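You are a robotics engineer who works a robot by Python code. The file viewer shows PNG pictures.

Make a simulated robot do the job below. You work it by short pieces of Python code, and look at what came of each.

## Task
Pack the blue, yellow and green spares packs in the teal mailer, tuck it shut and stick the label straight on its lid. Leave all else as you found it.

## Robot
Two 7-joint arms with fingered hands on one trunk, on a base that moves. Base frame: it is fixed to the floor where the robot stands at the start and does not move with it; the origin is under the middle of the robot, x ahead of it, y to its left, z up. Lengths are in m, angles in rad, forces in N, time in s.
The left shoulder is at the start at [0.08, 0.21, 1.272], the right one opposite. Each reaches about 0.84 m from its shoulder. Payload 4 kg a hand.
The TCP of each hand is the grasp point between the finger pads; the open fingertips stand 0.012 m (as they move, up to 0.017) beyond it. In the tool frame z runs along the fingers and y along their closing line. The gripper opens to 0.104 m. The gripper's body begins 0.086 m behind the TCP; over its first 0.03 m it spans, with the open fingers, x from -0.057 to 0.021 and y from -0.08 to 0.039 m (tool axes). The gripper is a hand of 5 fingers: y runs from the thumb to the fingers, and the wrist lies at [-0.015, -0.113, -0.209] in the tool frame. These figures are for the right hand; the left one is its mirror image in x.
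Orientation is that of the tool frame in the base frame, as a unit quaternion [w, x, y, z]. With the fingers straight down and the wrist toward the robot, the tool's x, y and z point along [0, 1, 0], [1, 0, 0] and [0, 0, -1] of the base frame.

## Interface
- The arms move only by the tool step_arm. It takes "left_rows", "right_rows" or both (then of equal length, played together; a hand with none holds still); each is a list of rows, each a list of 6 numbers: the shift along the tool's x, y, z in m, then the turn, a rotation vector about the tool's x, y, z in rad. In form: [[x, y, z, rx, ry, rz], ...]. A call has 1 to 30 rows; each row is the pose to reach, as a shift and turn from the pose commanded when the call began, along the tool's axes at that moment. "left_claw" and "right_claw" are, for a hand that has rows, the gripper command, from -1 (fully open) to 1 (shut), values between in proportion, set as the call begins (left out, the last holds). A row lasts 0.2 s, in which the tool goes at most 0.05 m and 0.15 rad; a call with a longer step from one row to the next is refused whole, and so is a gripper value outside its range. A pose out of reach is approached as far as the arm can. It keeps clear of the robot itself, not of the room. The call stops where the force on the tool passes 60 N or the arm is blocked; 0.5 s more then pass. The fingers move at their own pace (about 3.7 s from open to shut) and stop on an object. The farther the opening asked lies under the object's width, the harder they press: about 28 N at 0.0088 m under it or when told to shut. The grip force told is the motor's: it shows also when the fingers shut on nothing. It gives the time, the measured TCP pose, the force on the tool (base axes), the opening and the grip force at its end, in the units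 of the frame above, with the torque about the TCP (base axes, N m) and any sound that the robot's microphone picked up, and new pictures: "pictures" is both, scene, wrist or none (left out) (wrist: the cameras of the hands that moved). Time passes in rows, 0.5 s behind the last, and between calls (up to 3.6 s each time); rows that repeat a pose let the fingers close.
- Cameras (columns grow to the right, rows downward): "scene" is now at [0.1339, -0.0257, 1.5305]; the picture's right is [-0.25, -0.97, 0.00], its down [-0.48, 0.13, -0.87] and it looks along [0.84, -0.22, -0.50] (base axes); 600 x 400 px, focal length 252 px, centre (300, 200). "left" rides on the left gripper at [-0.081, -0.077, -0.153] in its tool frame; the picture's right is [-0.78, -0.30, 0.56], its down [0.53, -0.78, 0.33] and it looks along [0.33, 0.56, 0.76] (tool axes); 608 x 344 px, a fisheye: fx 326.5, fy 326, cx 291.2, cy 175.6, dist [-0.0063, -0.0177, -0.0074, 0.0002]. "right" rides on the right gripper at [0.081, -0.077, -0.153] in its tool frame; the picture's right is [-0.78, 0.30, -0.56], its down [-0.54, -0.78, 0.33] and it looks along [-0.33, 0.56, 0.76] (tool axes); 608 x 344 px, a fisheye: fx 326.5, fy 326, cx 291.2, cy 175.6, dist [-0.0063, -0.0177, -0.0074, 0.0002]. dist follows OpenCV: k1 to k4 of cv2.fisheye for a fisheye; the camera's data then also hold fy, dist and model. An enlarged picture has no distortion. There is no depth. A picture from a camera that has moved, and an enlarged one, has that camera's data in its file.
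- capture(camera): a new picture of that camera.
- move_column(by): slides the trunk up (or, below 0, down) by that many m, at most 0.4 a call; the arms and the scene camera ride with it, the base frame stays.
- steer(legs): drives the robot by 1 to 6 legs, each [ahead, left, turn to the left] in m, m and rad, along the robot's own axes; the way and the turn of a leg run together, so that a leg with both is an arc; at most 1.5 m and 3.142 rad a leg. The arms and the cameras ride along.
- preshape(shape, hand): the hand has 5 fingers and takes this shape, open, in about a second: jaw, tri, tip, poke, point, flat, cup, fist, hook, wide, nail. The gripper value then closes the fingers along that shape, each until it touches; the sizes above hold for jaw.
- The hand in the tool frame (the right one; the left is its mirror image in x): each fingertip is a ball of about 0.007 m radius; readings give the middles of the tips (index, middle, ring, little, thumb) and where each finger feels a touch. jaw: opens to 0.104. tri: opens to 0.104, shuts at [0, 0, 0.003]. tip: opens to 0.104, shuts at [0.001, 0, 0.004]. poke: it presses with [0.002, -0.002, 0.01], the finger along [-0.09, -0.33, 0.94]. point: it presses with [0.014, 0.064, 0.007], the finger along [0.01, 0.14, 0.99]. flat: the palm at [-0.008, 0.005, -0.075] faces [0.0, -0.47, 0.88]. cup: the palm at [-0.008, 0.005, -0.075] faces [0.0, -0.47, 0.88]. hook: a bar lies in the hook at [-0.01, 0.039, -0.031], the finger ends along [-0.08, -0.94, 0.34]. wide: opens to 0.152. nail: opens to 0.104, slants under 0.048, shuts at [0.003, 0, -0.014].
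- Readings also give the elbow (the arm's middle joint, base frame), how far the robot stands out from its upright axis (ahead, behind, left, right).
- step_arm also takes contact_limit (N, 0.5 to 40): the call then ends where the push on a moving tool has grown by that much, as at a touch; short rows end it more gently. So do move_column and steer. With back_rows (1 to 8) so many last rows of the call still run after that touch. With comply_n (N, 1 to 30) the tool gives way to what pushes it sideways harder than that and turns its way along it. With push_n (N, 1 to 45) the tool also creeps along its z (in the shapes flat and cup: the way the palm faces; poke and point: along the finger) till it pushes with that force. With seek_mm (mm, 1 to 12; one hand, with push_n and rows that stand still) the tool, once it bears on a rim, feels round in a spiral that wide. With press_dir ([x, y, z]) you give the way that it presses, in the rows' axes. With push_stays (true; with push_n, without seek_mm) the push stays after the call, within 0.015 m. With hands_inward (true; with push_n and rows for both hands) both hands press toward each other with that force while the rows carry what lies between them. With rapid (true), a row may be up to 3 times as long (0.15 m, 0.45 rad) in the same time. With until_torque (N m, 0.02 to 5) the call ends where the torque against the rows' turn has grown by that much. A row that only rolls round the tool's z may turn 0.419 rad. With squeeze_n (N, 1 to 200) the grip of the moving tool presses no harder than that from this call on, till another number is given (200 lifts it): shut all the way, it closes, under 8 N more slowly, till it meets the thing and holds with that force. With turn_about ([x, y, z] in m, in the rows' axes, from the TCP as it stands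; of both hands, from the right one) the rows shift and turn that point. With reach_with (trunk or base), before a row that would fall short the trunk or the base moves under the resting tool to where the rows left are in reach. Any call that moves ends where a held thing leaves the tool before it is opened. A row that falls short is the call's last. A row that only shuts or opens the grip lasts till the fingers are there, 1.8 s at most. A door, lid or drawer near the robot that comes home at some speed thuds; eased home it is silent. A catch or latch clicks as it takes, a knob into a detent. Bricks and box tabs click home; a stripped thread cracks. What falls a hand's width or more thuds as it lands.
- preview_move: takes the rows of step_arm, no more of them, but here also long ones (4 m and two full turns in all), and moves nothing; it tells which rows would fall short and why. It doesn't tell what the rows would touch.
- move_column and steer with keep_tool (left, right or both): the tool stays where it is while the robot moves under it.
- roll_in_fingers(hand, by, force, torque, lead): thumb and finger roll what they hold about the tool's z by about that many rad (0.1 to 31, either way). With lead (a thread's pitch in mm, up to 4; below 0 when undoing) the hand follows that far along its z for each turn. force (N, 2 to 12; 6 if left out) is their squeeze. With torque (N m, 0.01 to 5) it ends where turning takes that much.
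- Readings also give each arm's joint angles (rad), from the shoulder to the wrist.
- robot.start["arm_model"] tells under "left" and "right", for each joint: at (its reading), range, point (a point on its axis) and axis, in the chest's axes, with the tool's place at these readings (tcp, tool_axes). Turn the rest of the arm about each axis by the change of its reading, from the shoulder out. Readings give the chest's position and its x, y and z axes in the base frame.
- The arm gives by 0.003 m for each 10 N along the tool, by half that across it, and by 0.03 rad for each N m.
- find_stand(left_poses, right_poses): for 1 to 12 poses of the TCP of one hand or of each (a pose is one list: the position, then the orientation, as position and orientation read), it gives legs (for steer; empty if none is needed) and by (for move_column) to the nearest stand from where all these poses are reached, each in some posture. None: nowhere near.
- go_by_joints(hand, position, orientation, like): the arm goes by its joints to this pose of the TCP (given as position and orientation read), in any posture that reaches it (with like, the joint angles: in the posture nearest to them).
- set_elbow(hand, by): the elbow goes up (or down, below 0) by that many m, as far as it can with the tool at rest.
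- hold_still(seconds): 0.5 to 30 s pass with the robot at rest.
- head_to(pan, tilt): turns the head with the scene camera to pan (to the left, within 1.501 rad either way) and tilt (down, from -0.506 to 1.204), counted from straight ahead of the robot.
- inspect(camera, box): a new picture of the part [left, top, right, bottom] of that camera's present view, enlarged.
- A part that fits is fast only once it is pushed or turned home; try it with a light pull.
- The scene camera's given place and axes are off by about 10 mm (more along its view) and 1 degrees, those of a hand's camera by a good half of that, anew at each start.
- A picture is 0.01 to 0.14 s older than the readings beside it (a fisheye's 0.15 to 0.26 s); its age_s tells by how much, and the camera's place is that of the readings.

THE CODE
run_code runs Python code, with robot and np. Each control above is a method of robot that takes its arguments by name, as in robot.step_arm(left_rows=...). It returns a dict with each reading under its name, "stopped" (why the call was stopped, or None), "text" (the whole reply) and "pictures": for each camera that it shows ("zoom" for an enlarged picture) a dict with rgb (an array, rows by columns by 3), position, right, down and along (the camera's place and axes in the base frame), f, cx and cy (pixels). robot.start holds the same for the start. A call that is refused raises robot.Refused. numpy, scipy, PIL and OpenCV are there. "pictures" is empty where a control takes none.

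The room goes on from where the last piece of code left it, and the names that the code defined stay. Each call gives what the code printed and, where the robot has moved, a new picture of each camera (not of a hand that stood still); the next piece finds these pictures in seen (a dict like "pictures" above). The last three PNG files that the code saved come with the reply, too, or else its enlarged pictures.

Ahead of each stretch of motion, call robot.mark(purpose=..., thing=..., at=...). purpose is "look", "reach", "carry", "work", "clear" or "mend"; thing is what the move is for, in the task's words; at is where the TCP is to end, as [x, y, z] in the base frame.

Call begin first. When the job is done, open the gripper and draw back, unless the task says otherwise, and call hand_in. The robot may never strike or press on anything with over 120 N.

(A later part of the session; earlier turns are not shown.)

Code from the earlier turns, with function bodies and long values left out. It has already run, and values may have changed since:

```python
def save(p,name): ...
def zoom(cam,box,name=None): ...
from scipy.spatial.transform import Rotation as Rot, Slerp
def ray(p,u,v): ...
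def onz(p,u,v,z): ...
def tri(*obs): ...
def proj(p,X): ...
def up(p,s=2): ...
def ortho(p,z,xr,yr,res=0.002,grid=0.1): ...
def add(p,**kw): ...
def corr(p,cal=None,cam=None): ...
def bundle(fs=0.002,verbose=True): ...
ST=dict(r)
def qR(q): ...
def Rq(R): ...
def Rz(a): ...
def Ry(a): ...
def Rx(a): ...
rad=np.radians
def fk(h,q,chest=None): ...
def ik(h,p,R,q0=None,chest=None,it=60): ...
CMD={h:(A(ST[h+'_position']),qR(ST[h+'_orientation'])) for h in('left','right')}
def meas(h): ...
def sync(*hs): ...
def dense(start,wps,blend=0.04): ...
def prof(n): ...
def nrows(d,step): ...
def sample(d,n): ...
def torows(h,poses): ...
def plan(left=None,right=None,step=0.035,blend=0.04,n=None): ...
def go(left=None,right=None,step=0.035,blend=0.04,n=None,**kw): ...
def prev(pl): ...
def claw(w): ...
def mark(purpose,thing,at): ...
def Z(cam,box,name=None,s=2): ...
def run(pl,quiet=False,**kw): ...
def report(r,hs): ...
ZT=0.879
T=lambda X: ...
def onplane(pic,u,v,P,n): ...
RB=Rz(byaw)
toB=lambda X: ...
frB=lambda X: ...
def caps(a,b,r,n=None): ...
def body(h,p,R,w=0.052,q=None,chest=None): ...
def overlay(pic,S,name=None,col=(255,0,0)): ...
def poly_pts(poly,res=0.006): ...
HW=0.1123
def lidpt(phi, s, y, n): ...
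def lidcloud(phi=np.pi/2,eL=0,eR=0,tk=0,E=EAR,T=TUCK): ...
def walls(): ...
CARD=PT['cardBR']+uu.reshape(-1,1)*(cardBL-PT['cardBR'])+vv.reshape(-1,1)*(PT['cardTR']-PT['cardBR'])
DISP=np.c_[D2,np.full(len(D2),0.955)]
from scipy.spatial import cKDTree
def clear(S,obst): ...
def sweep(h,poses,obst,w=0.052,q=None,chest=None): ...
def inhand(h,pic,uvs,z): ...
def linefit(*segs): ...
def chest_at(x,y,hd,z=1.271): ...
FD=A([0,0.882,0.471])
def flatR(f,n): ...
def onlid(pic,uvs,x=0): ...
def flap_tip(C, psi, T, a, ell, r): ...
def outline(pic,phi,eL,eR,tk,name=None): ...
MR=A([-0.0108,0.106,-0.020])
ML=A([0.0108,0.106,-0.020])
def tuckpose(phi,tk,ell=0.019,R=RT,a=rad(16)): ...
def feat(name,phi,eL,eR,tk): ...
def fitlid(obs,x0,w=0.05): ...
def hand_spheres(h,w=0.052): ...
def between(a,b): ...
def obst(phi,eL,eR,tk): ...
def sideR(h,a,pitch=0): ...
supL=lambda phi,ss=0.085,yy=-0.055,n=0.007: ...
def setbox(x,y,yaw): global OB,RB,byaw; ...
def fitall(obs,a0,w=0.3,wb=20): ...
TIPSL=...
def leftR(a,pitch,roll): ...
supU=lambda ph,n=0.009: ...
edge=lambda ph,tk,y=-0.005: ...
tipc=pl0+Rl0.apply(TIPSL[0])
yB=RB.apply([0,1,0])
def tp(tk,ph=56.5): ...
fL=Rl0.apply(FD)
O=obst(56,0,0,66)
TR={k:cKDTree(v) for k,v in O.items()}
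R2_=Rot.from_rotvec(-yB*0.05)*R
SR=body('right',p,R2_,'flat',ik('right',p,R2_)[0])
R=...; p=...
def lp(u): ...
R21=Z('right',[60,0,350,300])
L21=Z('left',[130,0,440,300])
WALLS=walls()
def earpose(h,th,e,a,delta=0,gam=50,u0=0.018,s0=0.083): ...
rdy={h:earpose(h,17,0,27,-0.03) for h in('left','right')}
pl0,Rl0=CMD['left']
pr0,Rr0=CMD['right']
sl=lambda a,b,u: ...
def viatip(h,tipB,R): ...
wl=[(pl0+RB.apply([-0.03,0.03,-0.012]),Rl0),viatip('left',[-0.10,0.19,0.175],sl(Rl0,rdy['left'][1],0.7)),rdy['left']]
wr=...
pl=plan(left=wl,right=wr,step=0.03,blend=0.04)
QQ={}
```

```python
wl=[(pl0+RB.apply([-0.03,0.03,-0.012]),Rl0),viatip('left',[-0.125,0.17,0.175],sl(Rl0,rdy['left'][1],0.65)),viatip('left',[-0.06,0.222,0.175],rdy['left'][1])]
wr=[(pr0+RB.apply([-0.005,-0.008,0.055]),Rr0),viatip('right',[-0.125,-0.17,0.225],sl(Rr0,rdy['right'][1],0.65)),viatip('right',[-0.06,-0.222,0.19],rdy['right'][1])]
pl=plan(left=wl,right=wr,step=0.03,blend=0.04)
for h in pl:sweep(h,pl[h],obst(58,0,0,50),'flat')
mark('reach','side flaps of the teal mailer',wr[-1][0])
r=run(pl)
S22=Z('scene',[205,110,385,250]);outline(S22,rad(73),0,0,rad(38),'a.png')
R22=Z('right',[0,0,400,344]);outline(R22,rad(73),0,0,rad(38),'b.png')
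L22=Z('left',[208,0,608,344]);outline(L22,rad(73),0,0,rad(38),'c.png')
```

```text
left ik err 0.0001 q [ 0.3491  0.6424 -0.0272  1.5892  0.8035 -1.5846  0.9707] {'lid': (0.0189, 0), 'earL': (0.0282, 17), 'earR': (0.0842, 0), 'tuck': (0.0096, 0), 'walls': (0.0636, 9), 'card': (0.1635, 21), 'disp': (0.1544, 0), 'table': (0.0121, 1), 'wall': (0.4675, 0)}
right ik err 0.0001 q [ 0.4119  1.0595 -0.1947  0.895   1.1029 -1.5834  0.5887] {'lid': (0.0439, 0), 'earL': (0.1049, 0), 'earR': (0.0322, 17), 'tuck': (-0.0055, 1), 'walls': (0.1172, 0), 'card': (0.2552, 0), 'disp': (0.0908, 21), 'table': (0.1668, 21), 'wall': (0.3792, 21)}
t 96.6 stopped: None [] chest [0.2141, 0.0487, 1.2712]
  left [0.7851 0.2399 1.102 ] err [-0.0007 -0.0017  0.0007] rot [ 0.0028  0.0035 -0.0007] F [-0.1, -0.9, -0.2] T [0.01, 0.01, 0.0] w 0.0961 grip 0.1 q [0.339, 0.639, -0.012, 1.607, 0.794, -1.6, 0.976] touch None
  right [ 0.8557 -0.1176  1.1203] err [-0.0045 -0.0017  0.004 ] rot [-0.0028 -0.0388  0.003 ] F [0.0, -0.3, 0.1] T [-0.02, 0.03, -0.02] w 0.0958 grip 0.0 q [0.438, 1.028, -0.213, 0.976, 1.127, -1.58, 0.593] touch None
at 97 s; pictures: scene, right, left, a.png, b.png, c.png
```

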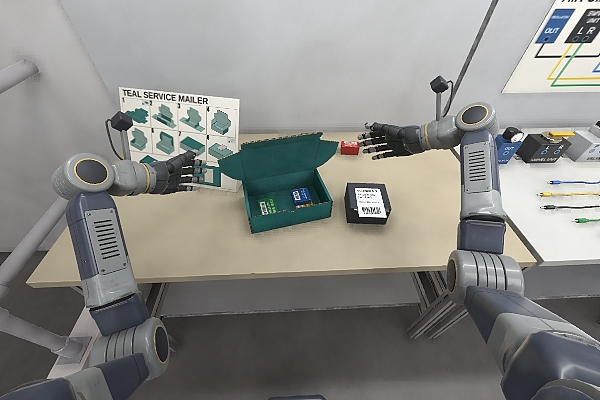

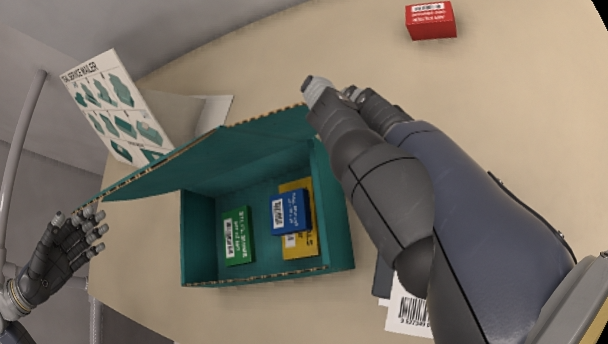

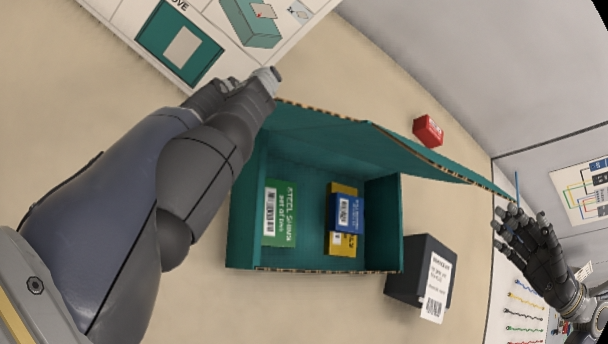

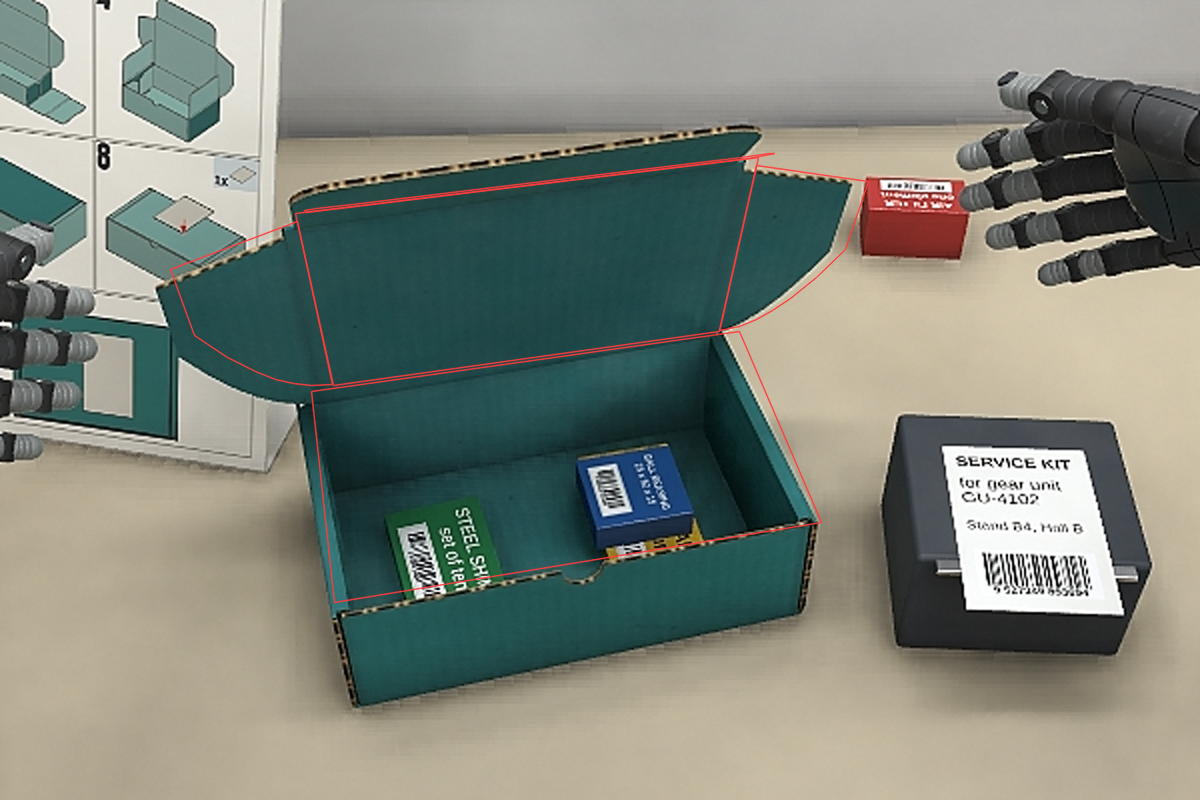

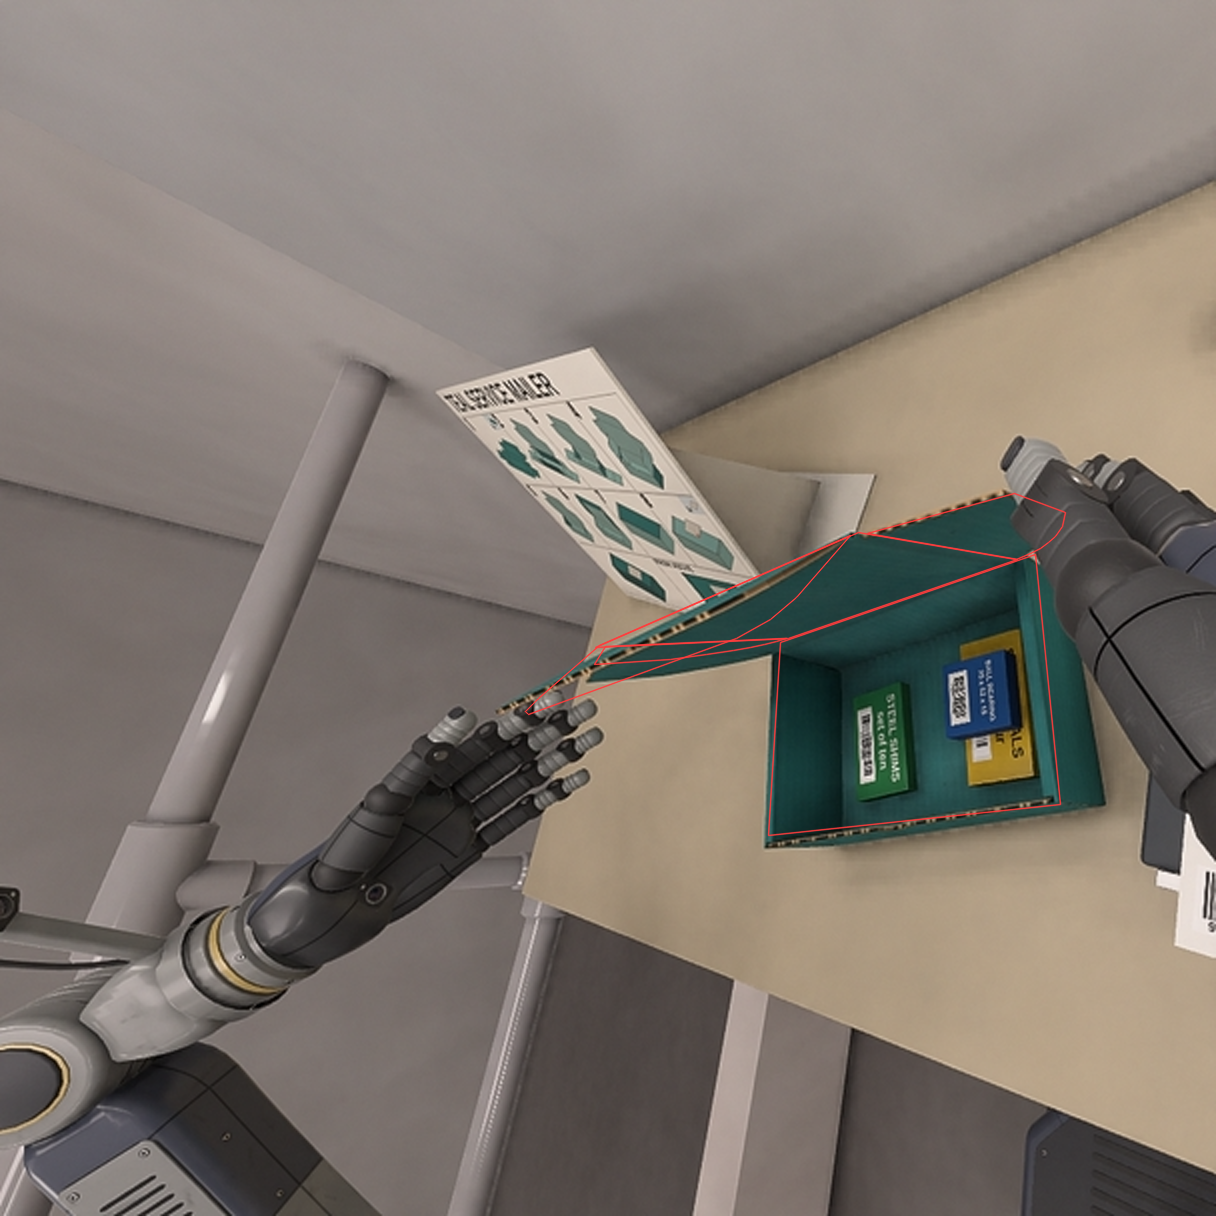

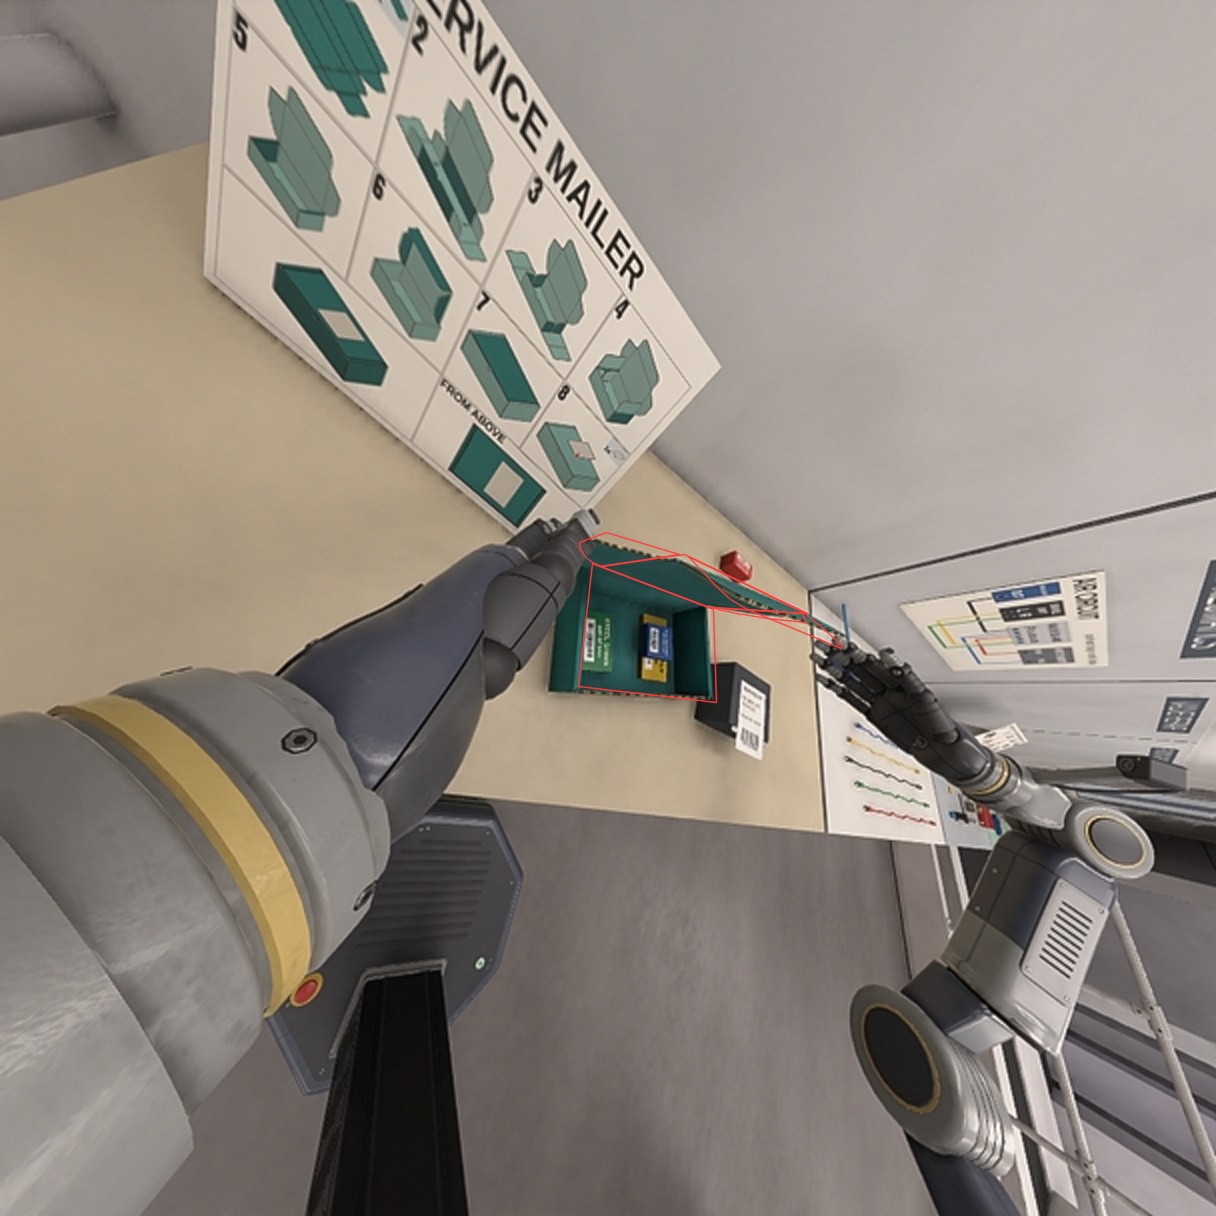

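```python
sync('right')
x=fitall([(S22,'earLtip',158,290),(S22,'earL2',177,350),(S22,'earRtip',851,183),(S22,'earR2',832,247),(S22,'lidL',283,229),(S22,'lidR',747,158),(S22,'edge',520,164),(S22,'FLtop',342,615),(S22,'FRtop',808,524),(S22,'FLbot',359,707),(S22,'FRbot',799,613),(S22,'notchL',562,571),(S22,'notchR',605,563),(S22,'BLtop',299,404),(R22,'lidR',853,535),(R22,'earRtip',1006,494),(R22,'earLtip',586,679),(R22,'edge',690,622),(R22,'FRtop',1053,801),(R22,'FLtop',768,845)],[73,0,0,30])
outline(S22,*x,'a.png')
```

```text
phi,eL,eR,tk [72.4606 -0.916   1.1052 25.7874] box [0.9639 0.1001 0.879 ] 14.324162286115703 res [-1.1 -4.8  3.5  0.7  4.  -1.5 -0.4  1.4  1.7 -1.4 -0.4  0.8 -4.3  0.6 -1.6  2.5 -3.9 -0.6 -1.7  2.2 -1.2 -0.   0.2  0.4 -0.5 -0.5 -0.8 -5.2  1.6 -5.4  0.8
  1.6  3.5  2.9 -1.4 -0.4  2.7  1.9]
at 97 s; pictures: a.png
```

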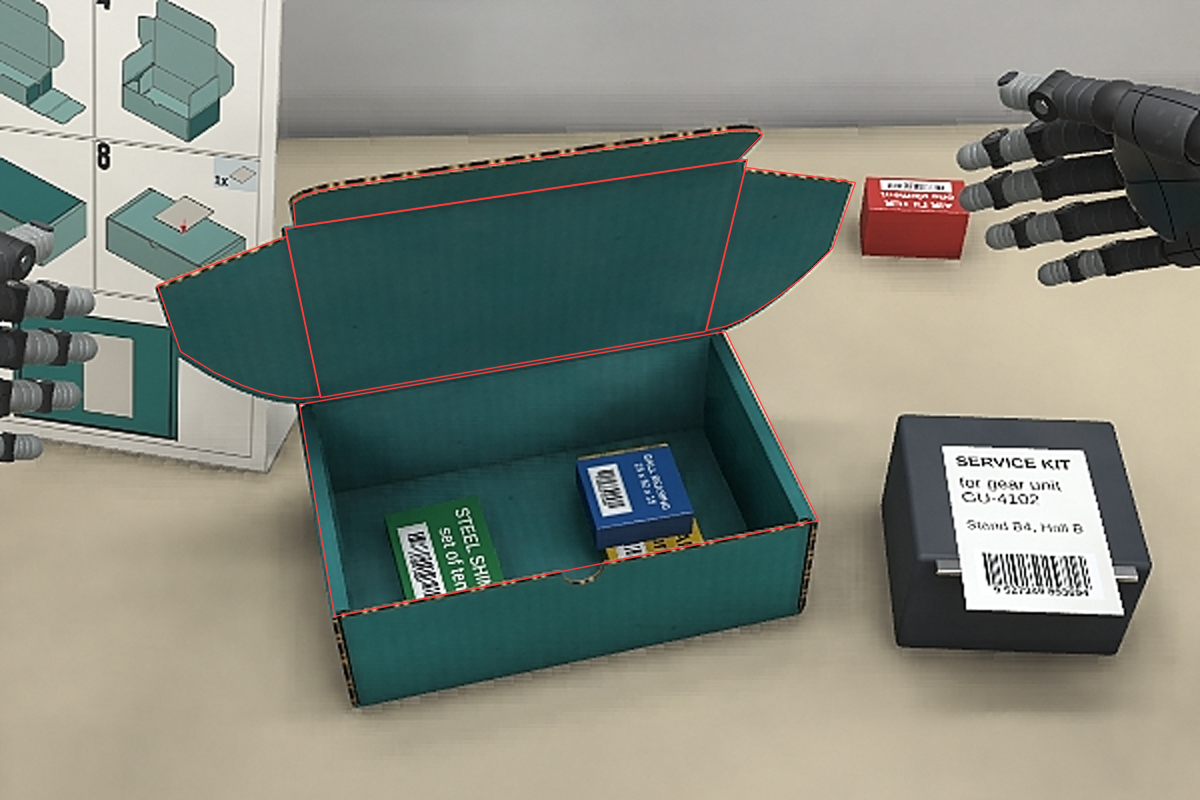

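```python
WALLS=walls();TH=17.5
st={h:earpose(h,TH,0,27,-0.004) for h in('left','right')}
pl=plan(**{h:[earpose(h,TH,0,27,-0.022),st[h]] for h in st},step=0.025,blend=0.02)
for h in pl:sweep(h,pl[h],obst(72.5,0,0,26),'flat')
rr=prev(pl)
if 'every row' in rr['text']:
    mark('reach','side flaps of the teal mailer',st['right'][0])
    r=run(pl)
    S23=Z('scene',[205,110,385,250]);outline(S23,*x,'a.png')
    R23=Z('right',[200,20,420,240],s=1);L23=Z('left',[160,20,380,240],s=1);save(np.hstack([outline(L23,*x),outline(R23,*x)]),'b.png')
```

```text
left ik err 0.0001 q [ 0.2183  0.7784 -0.0523  1.3291  0.7095 -1.3746  1.0065] {'lid': (0.0614, 7), 'earL': (0.005, 7), 'earR': (0.2739, 7), 'tuck': (0.0658, 7), 'walls': (0.0899, 7), 'card': (0.0908, 7), 'disp': (0.3849, 7), 'table': (0.148, 5), 'wall': (0.3917, 7)}
right ik err 0.0001 q [ 0.2107  1.2933 -0.2202  0.3679  1.1407 -1.3471  0.3945] {'lid': (0.0614, 7), 'earL': (0.2739, 7), 'earR': (0.005, 7), 'tuck': (0.0658, 7), 'walls': (0.0899, 7), 'card': (0.2789, 7), 'disp': (0.0884, 3), 'table': (0.148, 6), 'wall': (0.3083, 5)}
every row is in reach
left fingertips at the last pose, as now bent (base frame): [[0.945, 0.262, 1.076], [0.942, 0.267, 1.051], [0.922, 0.272, 1.038], [0.89, 0.279, 1.034], [0.923, 0.261, 1.124]]
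right fingertips at the last pose, as now bent (base frame): [[1.025, -0.052, 1.076], [1.025, -0.057, 1.052], [1.01, -0.071, 1.039], [0.985, -0.094, 1.035], [1.005, -0.061, 1.125]]
t 99.3 stopped: None [] chest [0.2168, 0.0487, 1.271]
  left [0.865  0.2054 1.0974] err [ 0.0006 -0.0012  0.0002] rot [-0.0018 -0.0003 -0.0002] F [-0.5, -0.6, 0.2] T [-0.04, 0.0, -0.02] w 0.0961 grip 0.2 q [0.213, 0.771, -0.044, 1.349, 0.707, -1.386, 1.012] touch None
  right [ 0.9278 -0.0414  1.098 ] err [ 0.0002 -0.0004  0.0008] rot [ 0.0022 -0.0001  0.0011] F [0.6, 0.6, 0.5] T [0.0, -0.05, -0.02] w 0.0958 grip 0.0 q [0.215, 1.269, -0.206, 0.426, 1.122, -1.363, 0.422] touch None
at 99 s; pictures: scene, right, left, a.png, b.png
```

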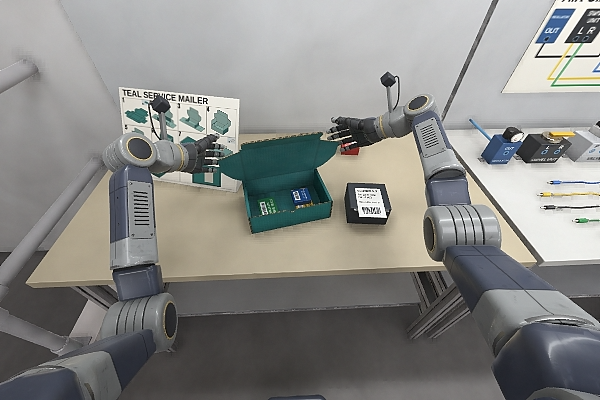

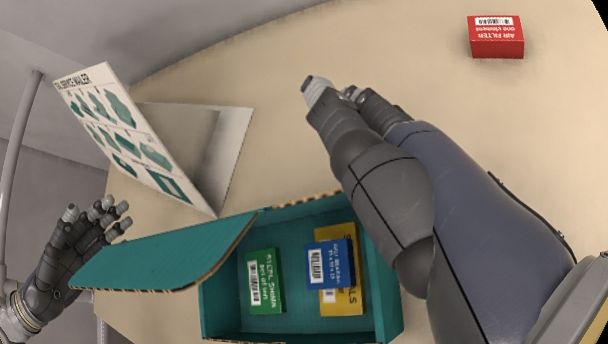

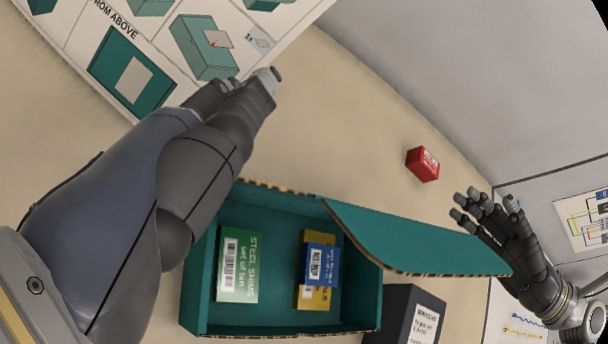

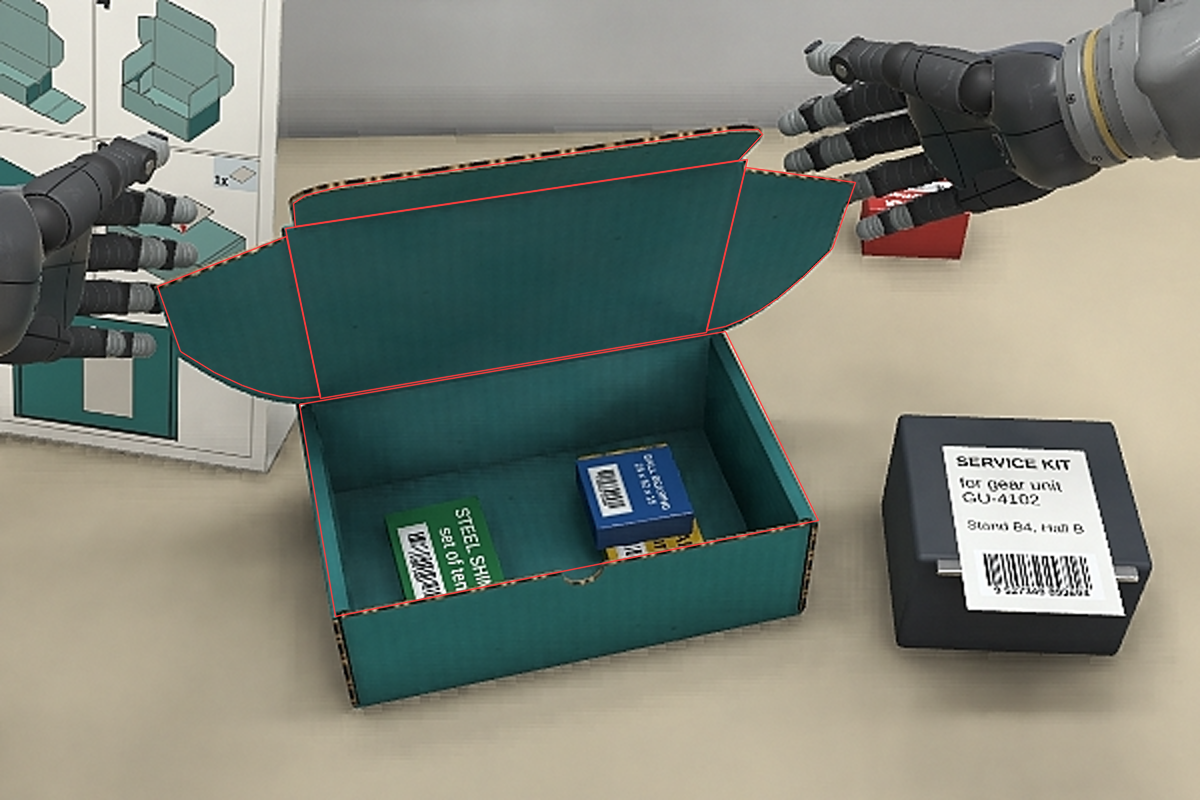

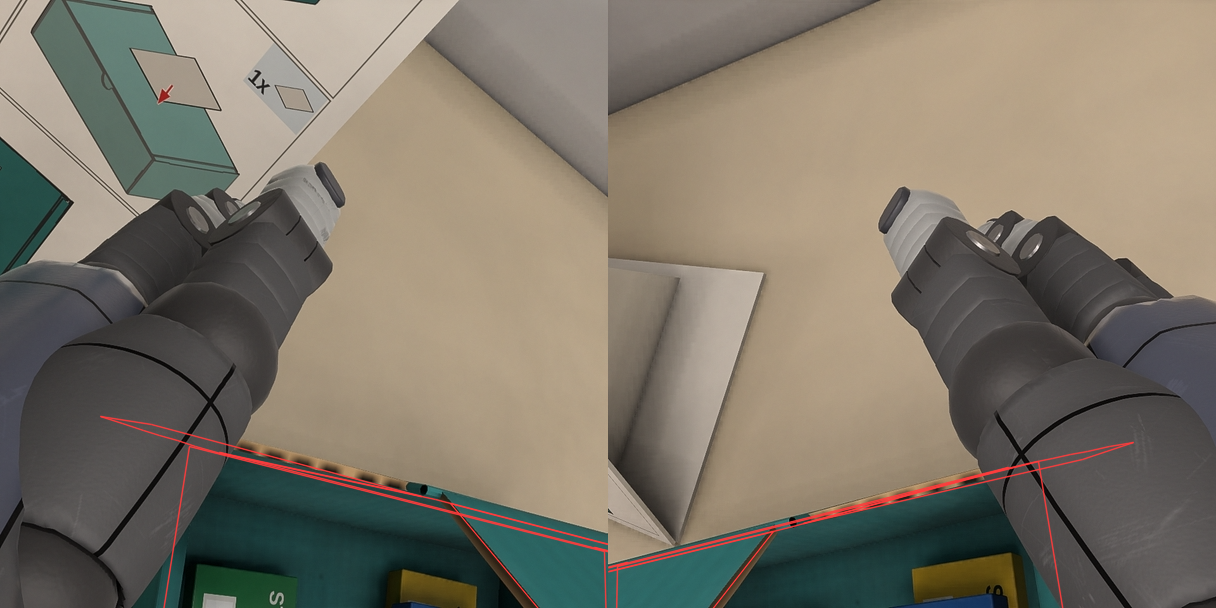

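```python
seq=[(3,27,0.002),(10,27,0.005),(20,27,0.0065),(30,27,0.0065),(38,27,0.006),(45,27,0.006)]
W={h:[earpose(h,TH,*s) for s in seq] for h in('left','right')}
mark('work','side flaps of the teal mailer',W['right'][-1][0])
r=go(**W,step=0.006,blend=0.003,contact_limit=18)
S24=Z('scene',[205,110,385,250]);outline(S24,rad(72.5),rad(45),rad(45),rad(26),'a.png')
```

```text
t 102.4 stopped: None [] chest [0.2148, 0.0477, 1.2723]
  left [0.8291 0.1682 1.0828] err [-0.0003  0.0001 -0.0008] rot [0.0012 0.0012 0.0003] F [0.1, 1.9, 0.0] T [0.11, 0.03, 0.05] w 0.0961 grip 0.1 q [0.157, 0.634, -0.068, 1.532, 0.649, -1.377, 1.098] touch [None, None, [0.0365, 0.0474, -0.0624], [0.0493, 0.0684, -0.0503], None]
  right [ 0.8787 -0.0242  1.0846] err [ 0.0002 -0.0002  0.001 ] rot [-0.0033 -0.0014 -0.0036] F [0.3, -1.8, 0.1] T [-0.11, -0.02, -0.04] w 0.0958 grip 0.1 q [0.26, 1.023, -0.258, 0.864, 1.098, -1.415, 0.609] touch [None, None, [-0.0362, 0.0513, -0.0577], [-0.0529, 0.0791, -0.044], None]
at 102 s; pictures: scene, right, left, a.png
```

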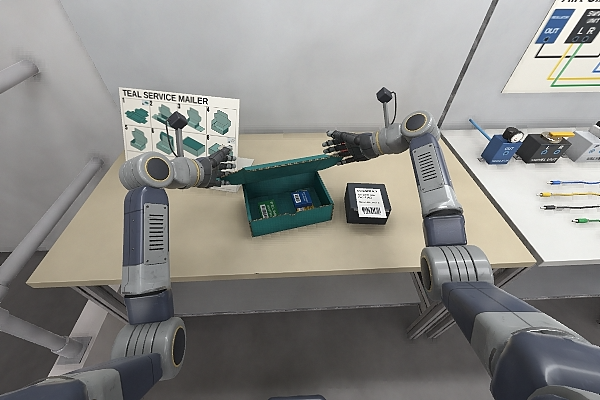

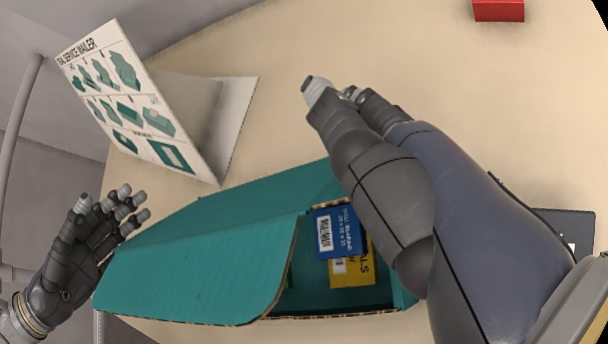

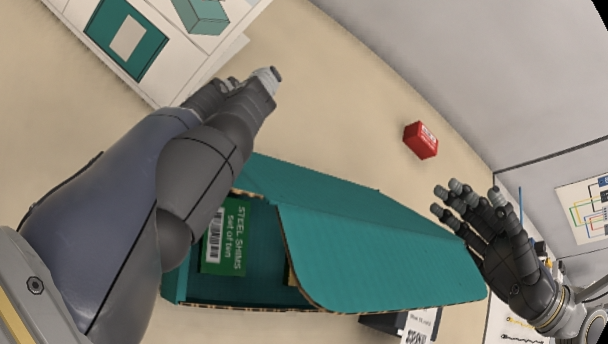

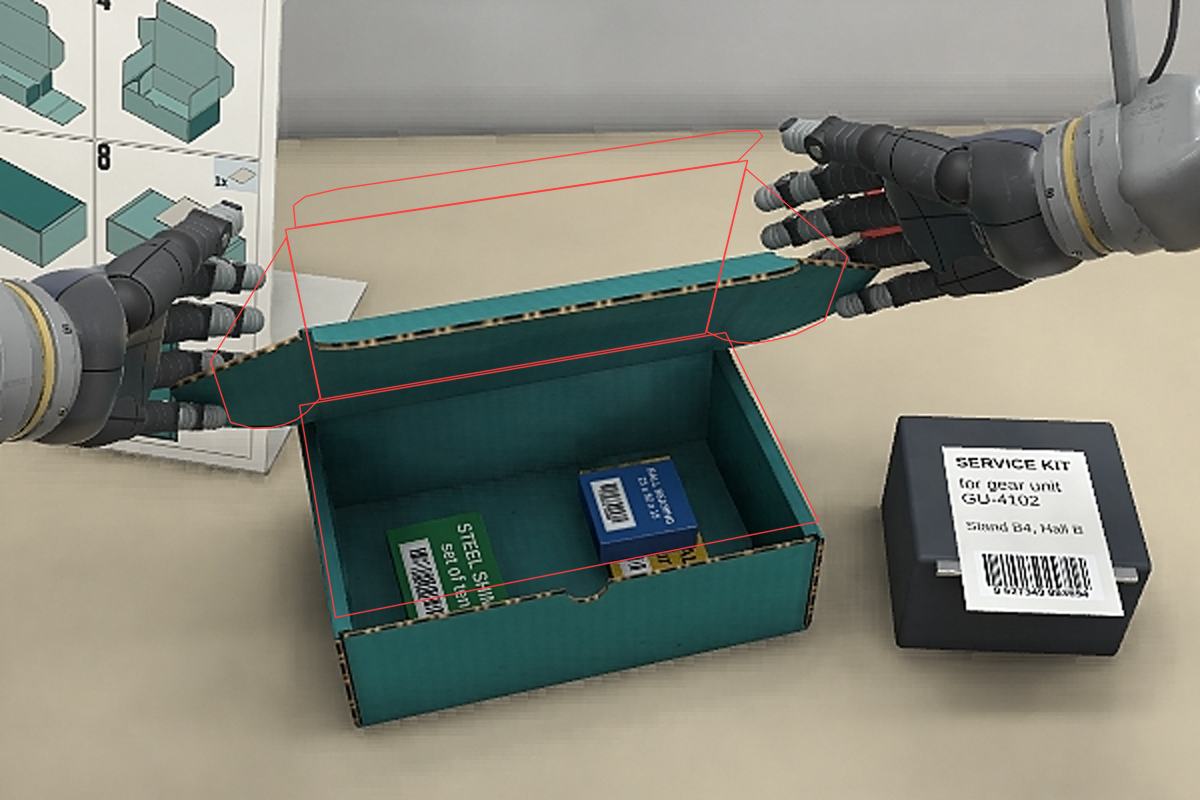

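```python
x=fitall([(S24,'earLtip',171,390),(S24,'earRtip',880,270),(S24,'lidL',303,331),(S24,'edge',560,309),(S24,'FLtop',346,636),(S24,'FRtop',815,537),(S24,'FLbot',362,727),(S24,'FRbot',806,628),(S24,'notchL',567,591),(S24,'notchR',610,582),(S24,'BRtop',729,348)],[45,10,10,26])
r=robot.hold_still(seconds=1.0);ST.clear();ST.update(r);report(r,['left','right'])
for h in('left','right'):
    p,R=meas(h);print(h,RB.inv().apply(ST[h+'_ft_force']),[toB(p+R.apply(t)) for t in ST[h+'_touch'] if t])
R24=Z('right',[0,130,300,344]);outline(R24,*x,'b.png');L24=Z('left',[330,150,608,344]);outline(L24,*x,'c.png');outline(S24,*x,'a.png')
```

```text
phi,eL,eR,tk [56.2286  7.0646  8.0223 25.3174] box [0.9515 0.0989 0.879 ] 14.770336629164301 res [-0.3  0.1  1.9 -0.2 -1.7  0.1  0.  -1.  -0.1  2.1  0.7 -1.   0.2  1.2  0.9 -0.3  0.1  0.5 -0.  -1.2 -4.2]
t 103.4 stopped: None [] chest [0.2145, 0.0474, 1.2723]
  left [0.8293 0.1664 1.0834] err [-0.0001 -0.0017 -0.0002] rot [0.0006 0.0021 0.0018] F [-0.2, 1.2, 1.8] T [0.13, 0.05, -0.01] w 0.0961 grip 0.0 q [0.157, 0.635, -0.068, 1.529, 0.651, -1.377, 1.098] touch [None, None, [0.0367, 0.0473, -0.0628], [0.0514, 0.0786, -0.0387], None]
  right [ 0.8786 -0.0239  1.085 ] err [0.0001 0.0001 0.0014] rot [-0.0037 -0.0024 -0.0023] F [0.4, -1.0, 0.6] T [-0.1, -0.02, -0.01] w 0.0958 grip 0.1 q [0.258, 1.025, -0.257, 0.86, 1.101, -1.415, 0.606] touch [None, None, [-0.0363, 0.0507, -0.0577], [-0.0501, 0.0788, -0.039], None]
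left [0.1125 1.2113 1.8   ] [array([-0.0743,  0.1748,  0.1782]), array([-0.0537,  0.1626,  0.1435])]
right [ 0.1318 -1.0689  0.6   ] [array([-0.0731, -0.1747,  0.1771]), array([-0.0546, -0.1671,  0.1466])]
at 103 s; pictures: scene, b.png, c.png, a.png
```

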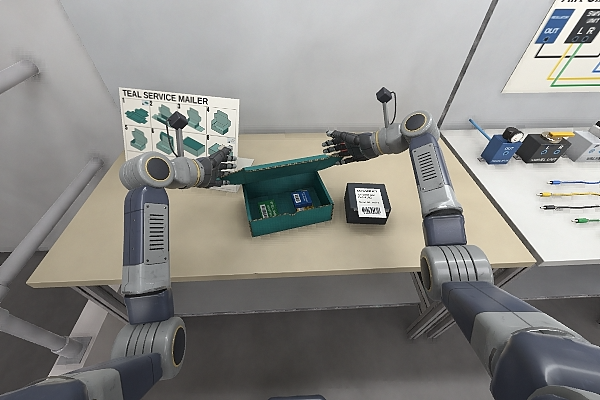

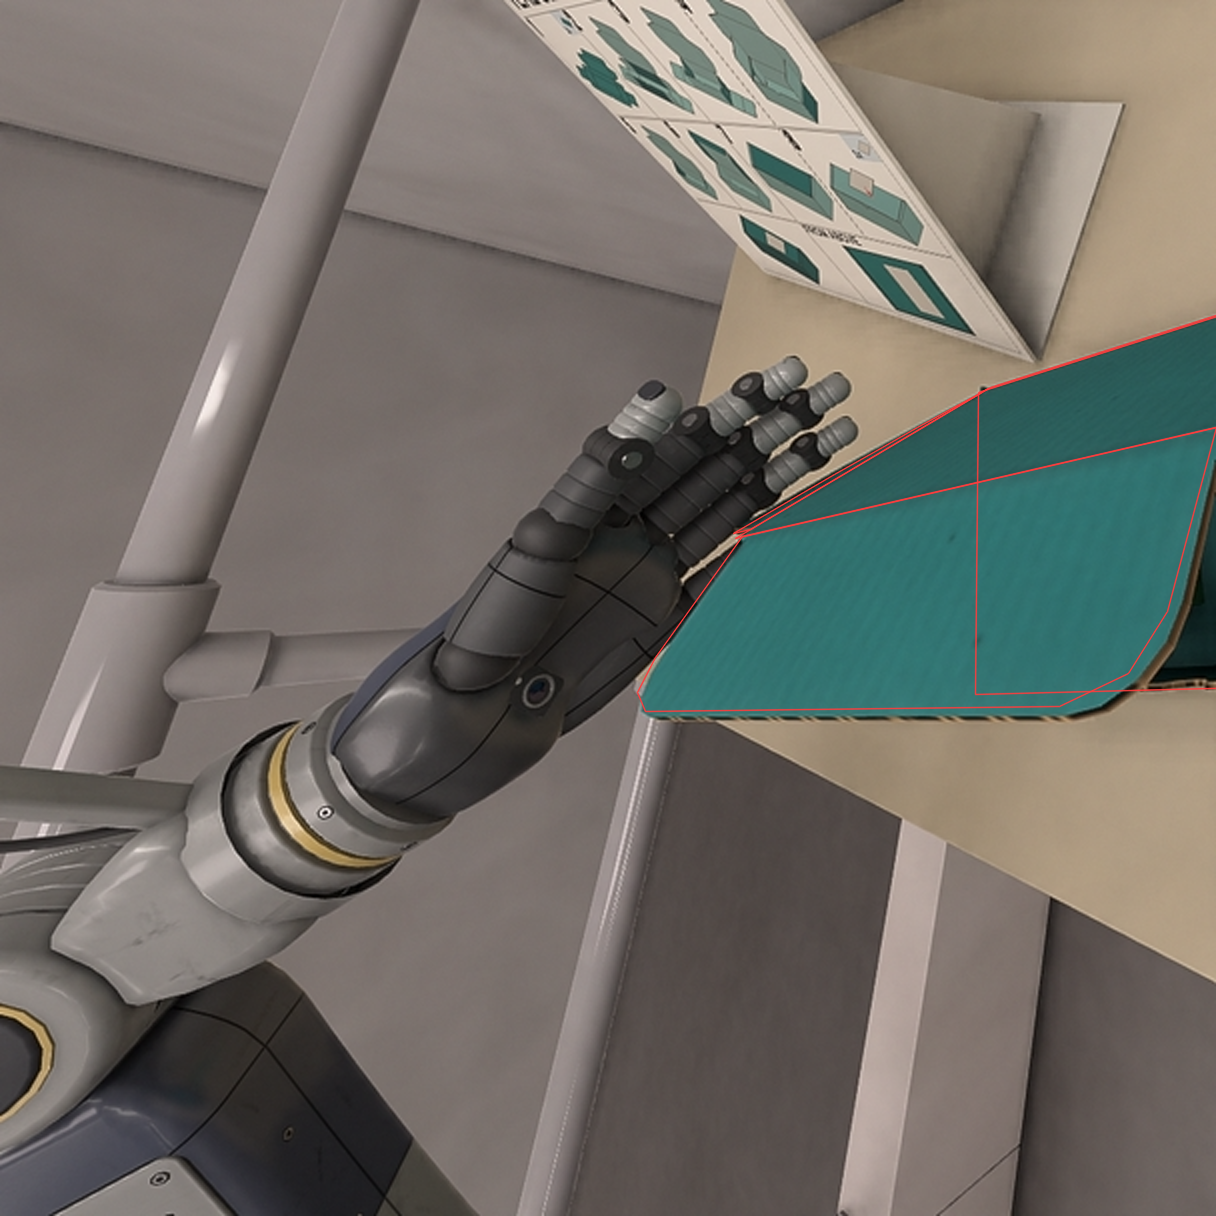

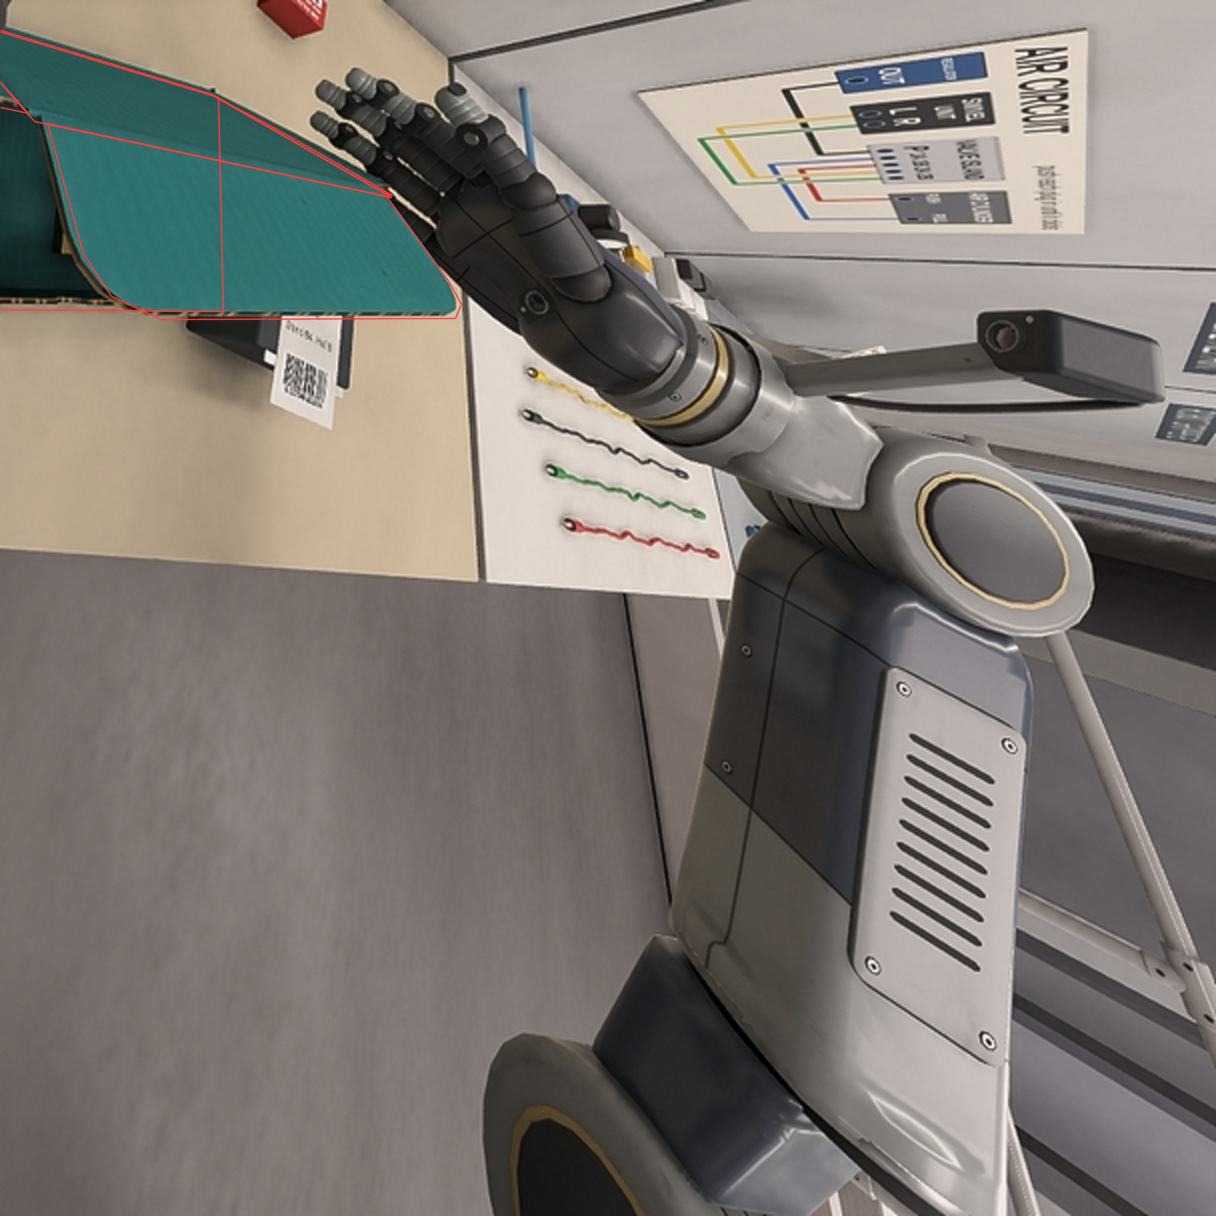

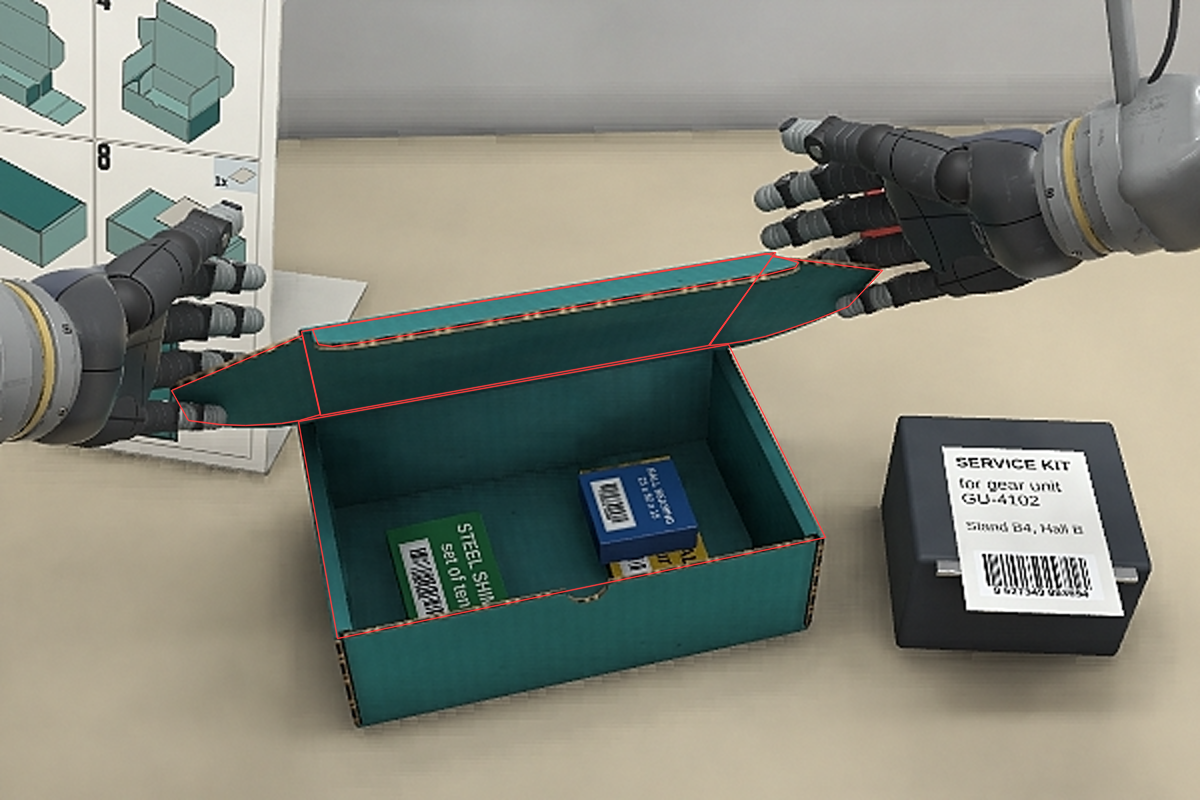

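```python
WALLS=walls();TH=18.5
def ep(h,e,a,delta,th=None):return earpose(h,TH if th is None else th,e,a,delta-0.0012,gam=35,u0=-0.024,s0=0.081)
A0={'left':7,'right':13}
W={h:[(CMD[h][0]+RB.apply([0.008,0.024*sg,0.004]),sl(CMD[h][1],ep(h,0,A0[h],0)[1],0.25)),ep(h,0,A0[h],-0.007)] for h,sg in(('left',1),('right',-1))}
pl=plan(**W,step=0.018,blend=0.02)
for h in pl:
    q=sweep(h,pl[h],obst(71.5,0,0,26),'flat')
    sweep(h,[ep(h,e,min(A0[h],90-e),0) for e in range(0,91,10)],dict(walls=WALLS,card=CARD,disp=DISP,tuck=obst(71.5,0,0,26)['tuck']),'flat',q)
rr=prev(pl)
```

```text
left ik err 0.0001 q [ 0.0985  0.5351  0.0045  1.4466  0.5877 -0.8083  1.1006] {'lid': (0.0244, 0), 'earL': (-0.0072, 0), 'earR': (0.2428, 0), 'tuck': (0.0291, 0), 'walls': (0.0661, 0), 'card': (0.0832, 10), 'disp': (0.3459, 0), 'table': (0.1348, 0), 'wall': (0.3733, 10)}
left ik err 0.0002 q [-0.1833  0.36    0.0148  1.6055  0.0805 -0.6563  1.6131] {'walls': (0.0464, 9), 'card': (0.0804, 0), 'disp': (0.2982, 9), 'tuck': (0.0035, 9), 'table': (0.1229, 9), 'wall': (0.3716, 0)}
right ik err 0.0002 q [ 0.1844  1.0306 -0.0948  0.6262  1.2583 -1.0641  0.3337] {'lid': (0.0263, 0), 'earL': (0.2458, 0), 'earR': (-0.0073, 2), 'tuck': (0.0307, 0), 'walls': (0.0672, 0), 'card': (0.2751, 0), 'disp': (0.0668, 1), 'table': (0.1348, 0), 'wall': (0.2834, 10)}
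right ik err 0.0002 q [ 0.1018  0.6066 -0.1517  1.2574  0.9737 -0.8289  0.8189] {'walls': (0.0464, 9), 'card': (0.2522, 8), 'disp': (0.0734, 5), 'tuck': (0.0035, 9), 'table': (0.1229, 9), 'wall': (0.2851, 0)}
every row is in reach
left fingertips at the last pose, as now bent (base frame): [[0.959, 0.288, 1.088], [0.963, 0.29, 1.063], [0.948, 0.288, 1.046], [0.918, 0.283, 1.03], [0.925, 0.282, 1.128]]
right fingertips at the last pose, as now bent (base frame): [[1.048, -0.053, 1.088], [1.053, -0.053, 1.064], [1.04, -0.061, 1.045], [1.014, -0.076, 1.031], [1.017, -0.067, 1.129]]
at 103 s; pictures: scene
```

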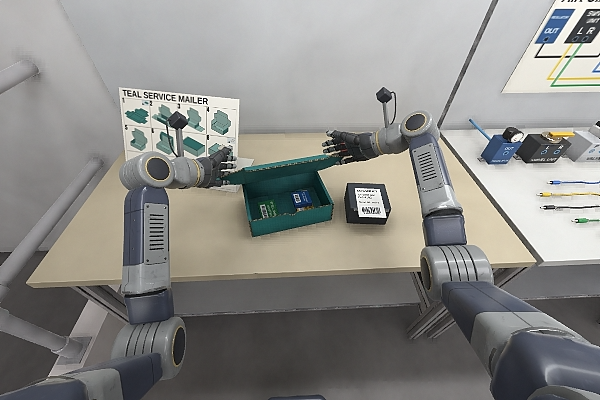

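```python
W={h:[(CMD[h][0]+RB.apply([0.014,0.036*sg,0.008]),sl(CMD[h][1],ep(h,0,A0[h],0)[1],0.25)),ep(h,0,A0[h],-0.006)] for h,sg in(('left',1),('right',-1))}
pl=plan(**W,step=0.018,blend=0.02)
print([clear(body('left',*p,'flat'),obst(71.5,0,0,26))['earL'] for p in pl['left']])
mark('mend','side flaps of the teal mailer',W['right'][-1][0])
r=run(pl)
S25=Z('scene',[205,110,385,250]);outline(S25,rad(71.5),0,0,rad(26),'a.png')
```

```text
[-0.0073, -0.0069, -0.0007, 0.0072, 0.0094, 0.0105, 0.0108, 0.0104, 0.0095, 0.0088, 0.0084]
t 106.1 stopped: None [] chest [0.2148, 0.0476, 1.2723]
  left [0.8965 0.2094 1.0947] err [ 0.0006 -0.0008  0.0001] rot [ 0.0009  0.0152 -0.0043] F [-2.3, -0.3, -0.8] T [-0.12, 0.5, -0.04] w 0.0961 grip 0.2 q [0.089, 0.539, 0.012, 1.459, 0.572, -0.834, 1.117] touch [None, None, [0.0369, 0.0504, -0.0629], [0.0512, 0.0809, -0.0335], None]
  right [ 0.9524 -0.026   1.0951] err [ 0.0007 -0.0005  0.0025] rot [0.0002 0.0008 0.0004] F [-0.3, -1.2, 0.9] T [-0.01, 0.0, 0.01] w 0.0958 grip 0.1 q [0.185, 1.016, -0.086, 0.667, 1.241, -1.075, 0.354] touch None
at 106 s; pictures: scene, right, left, a.png
```

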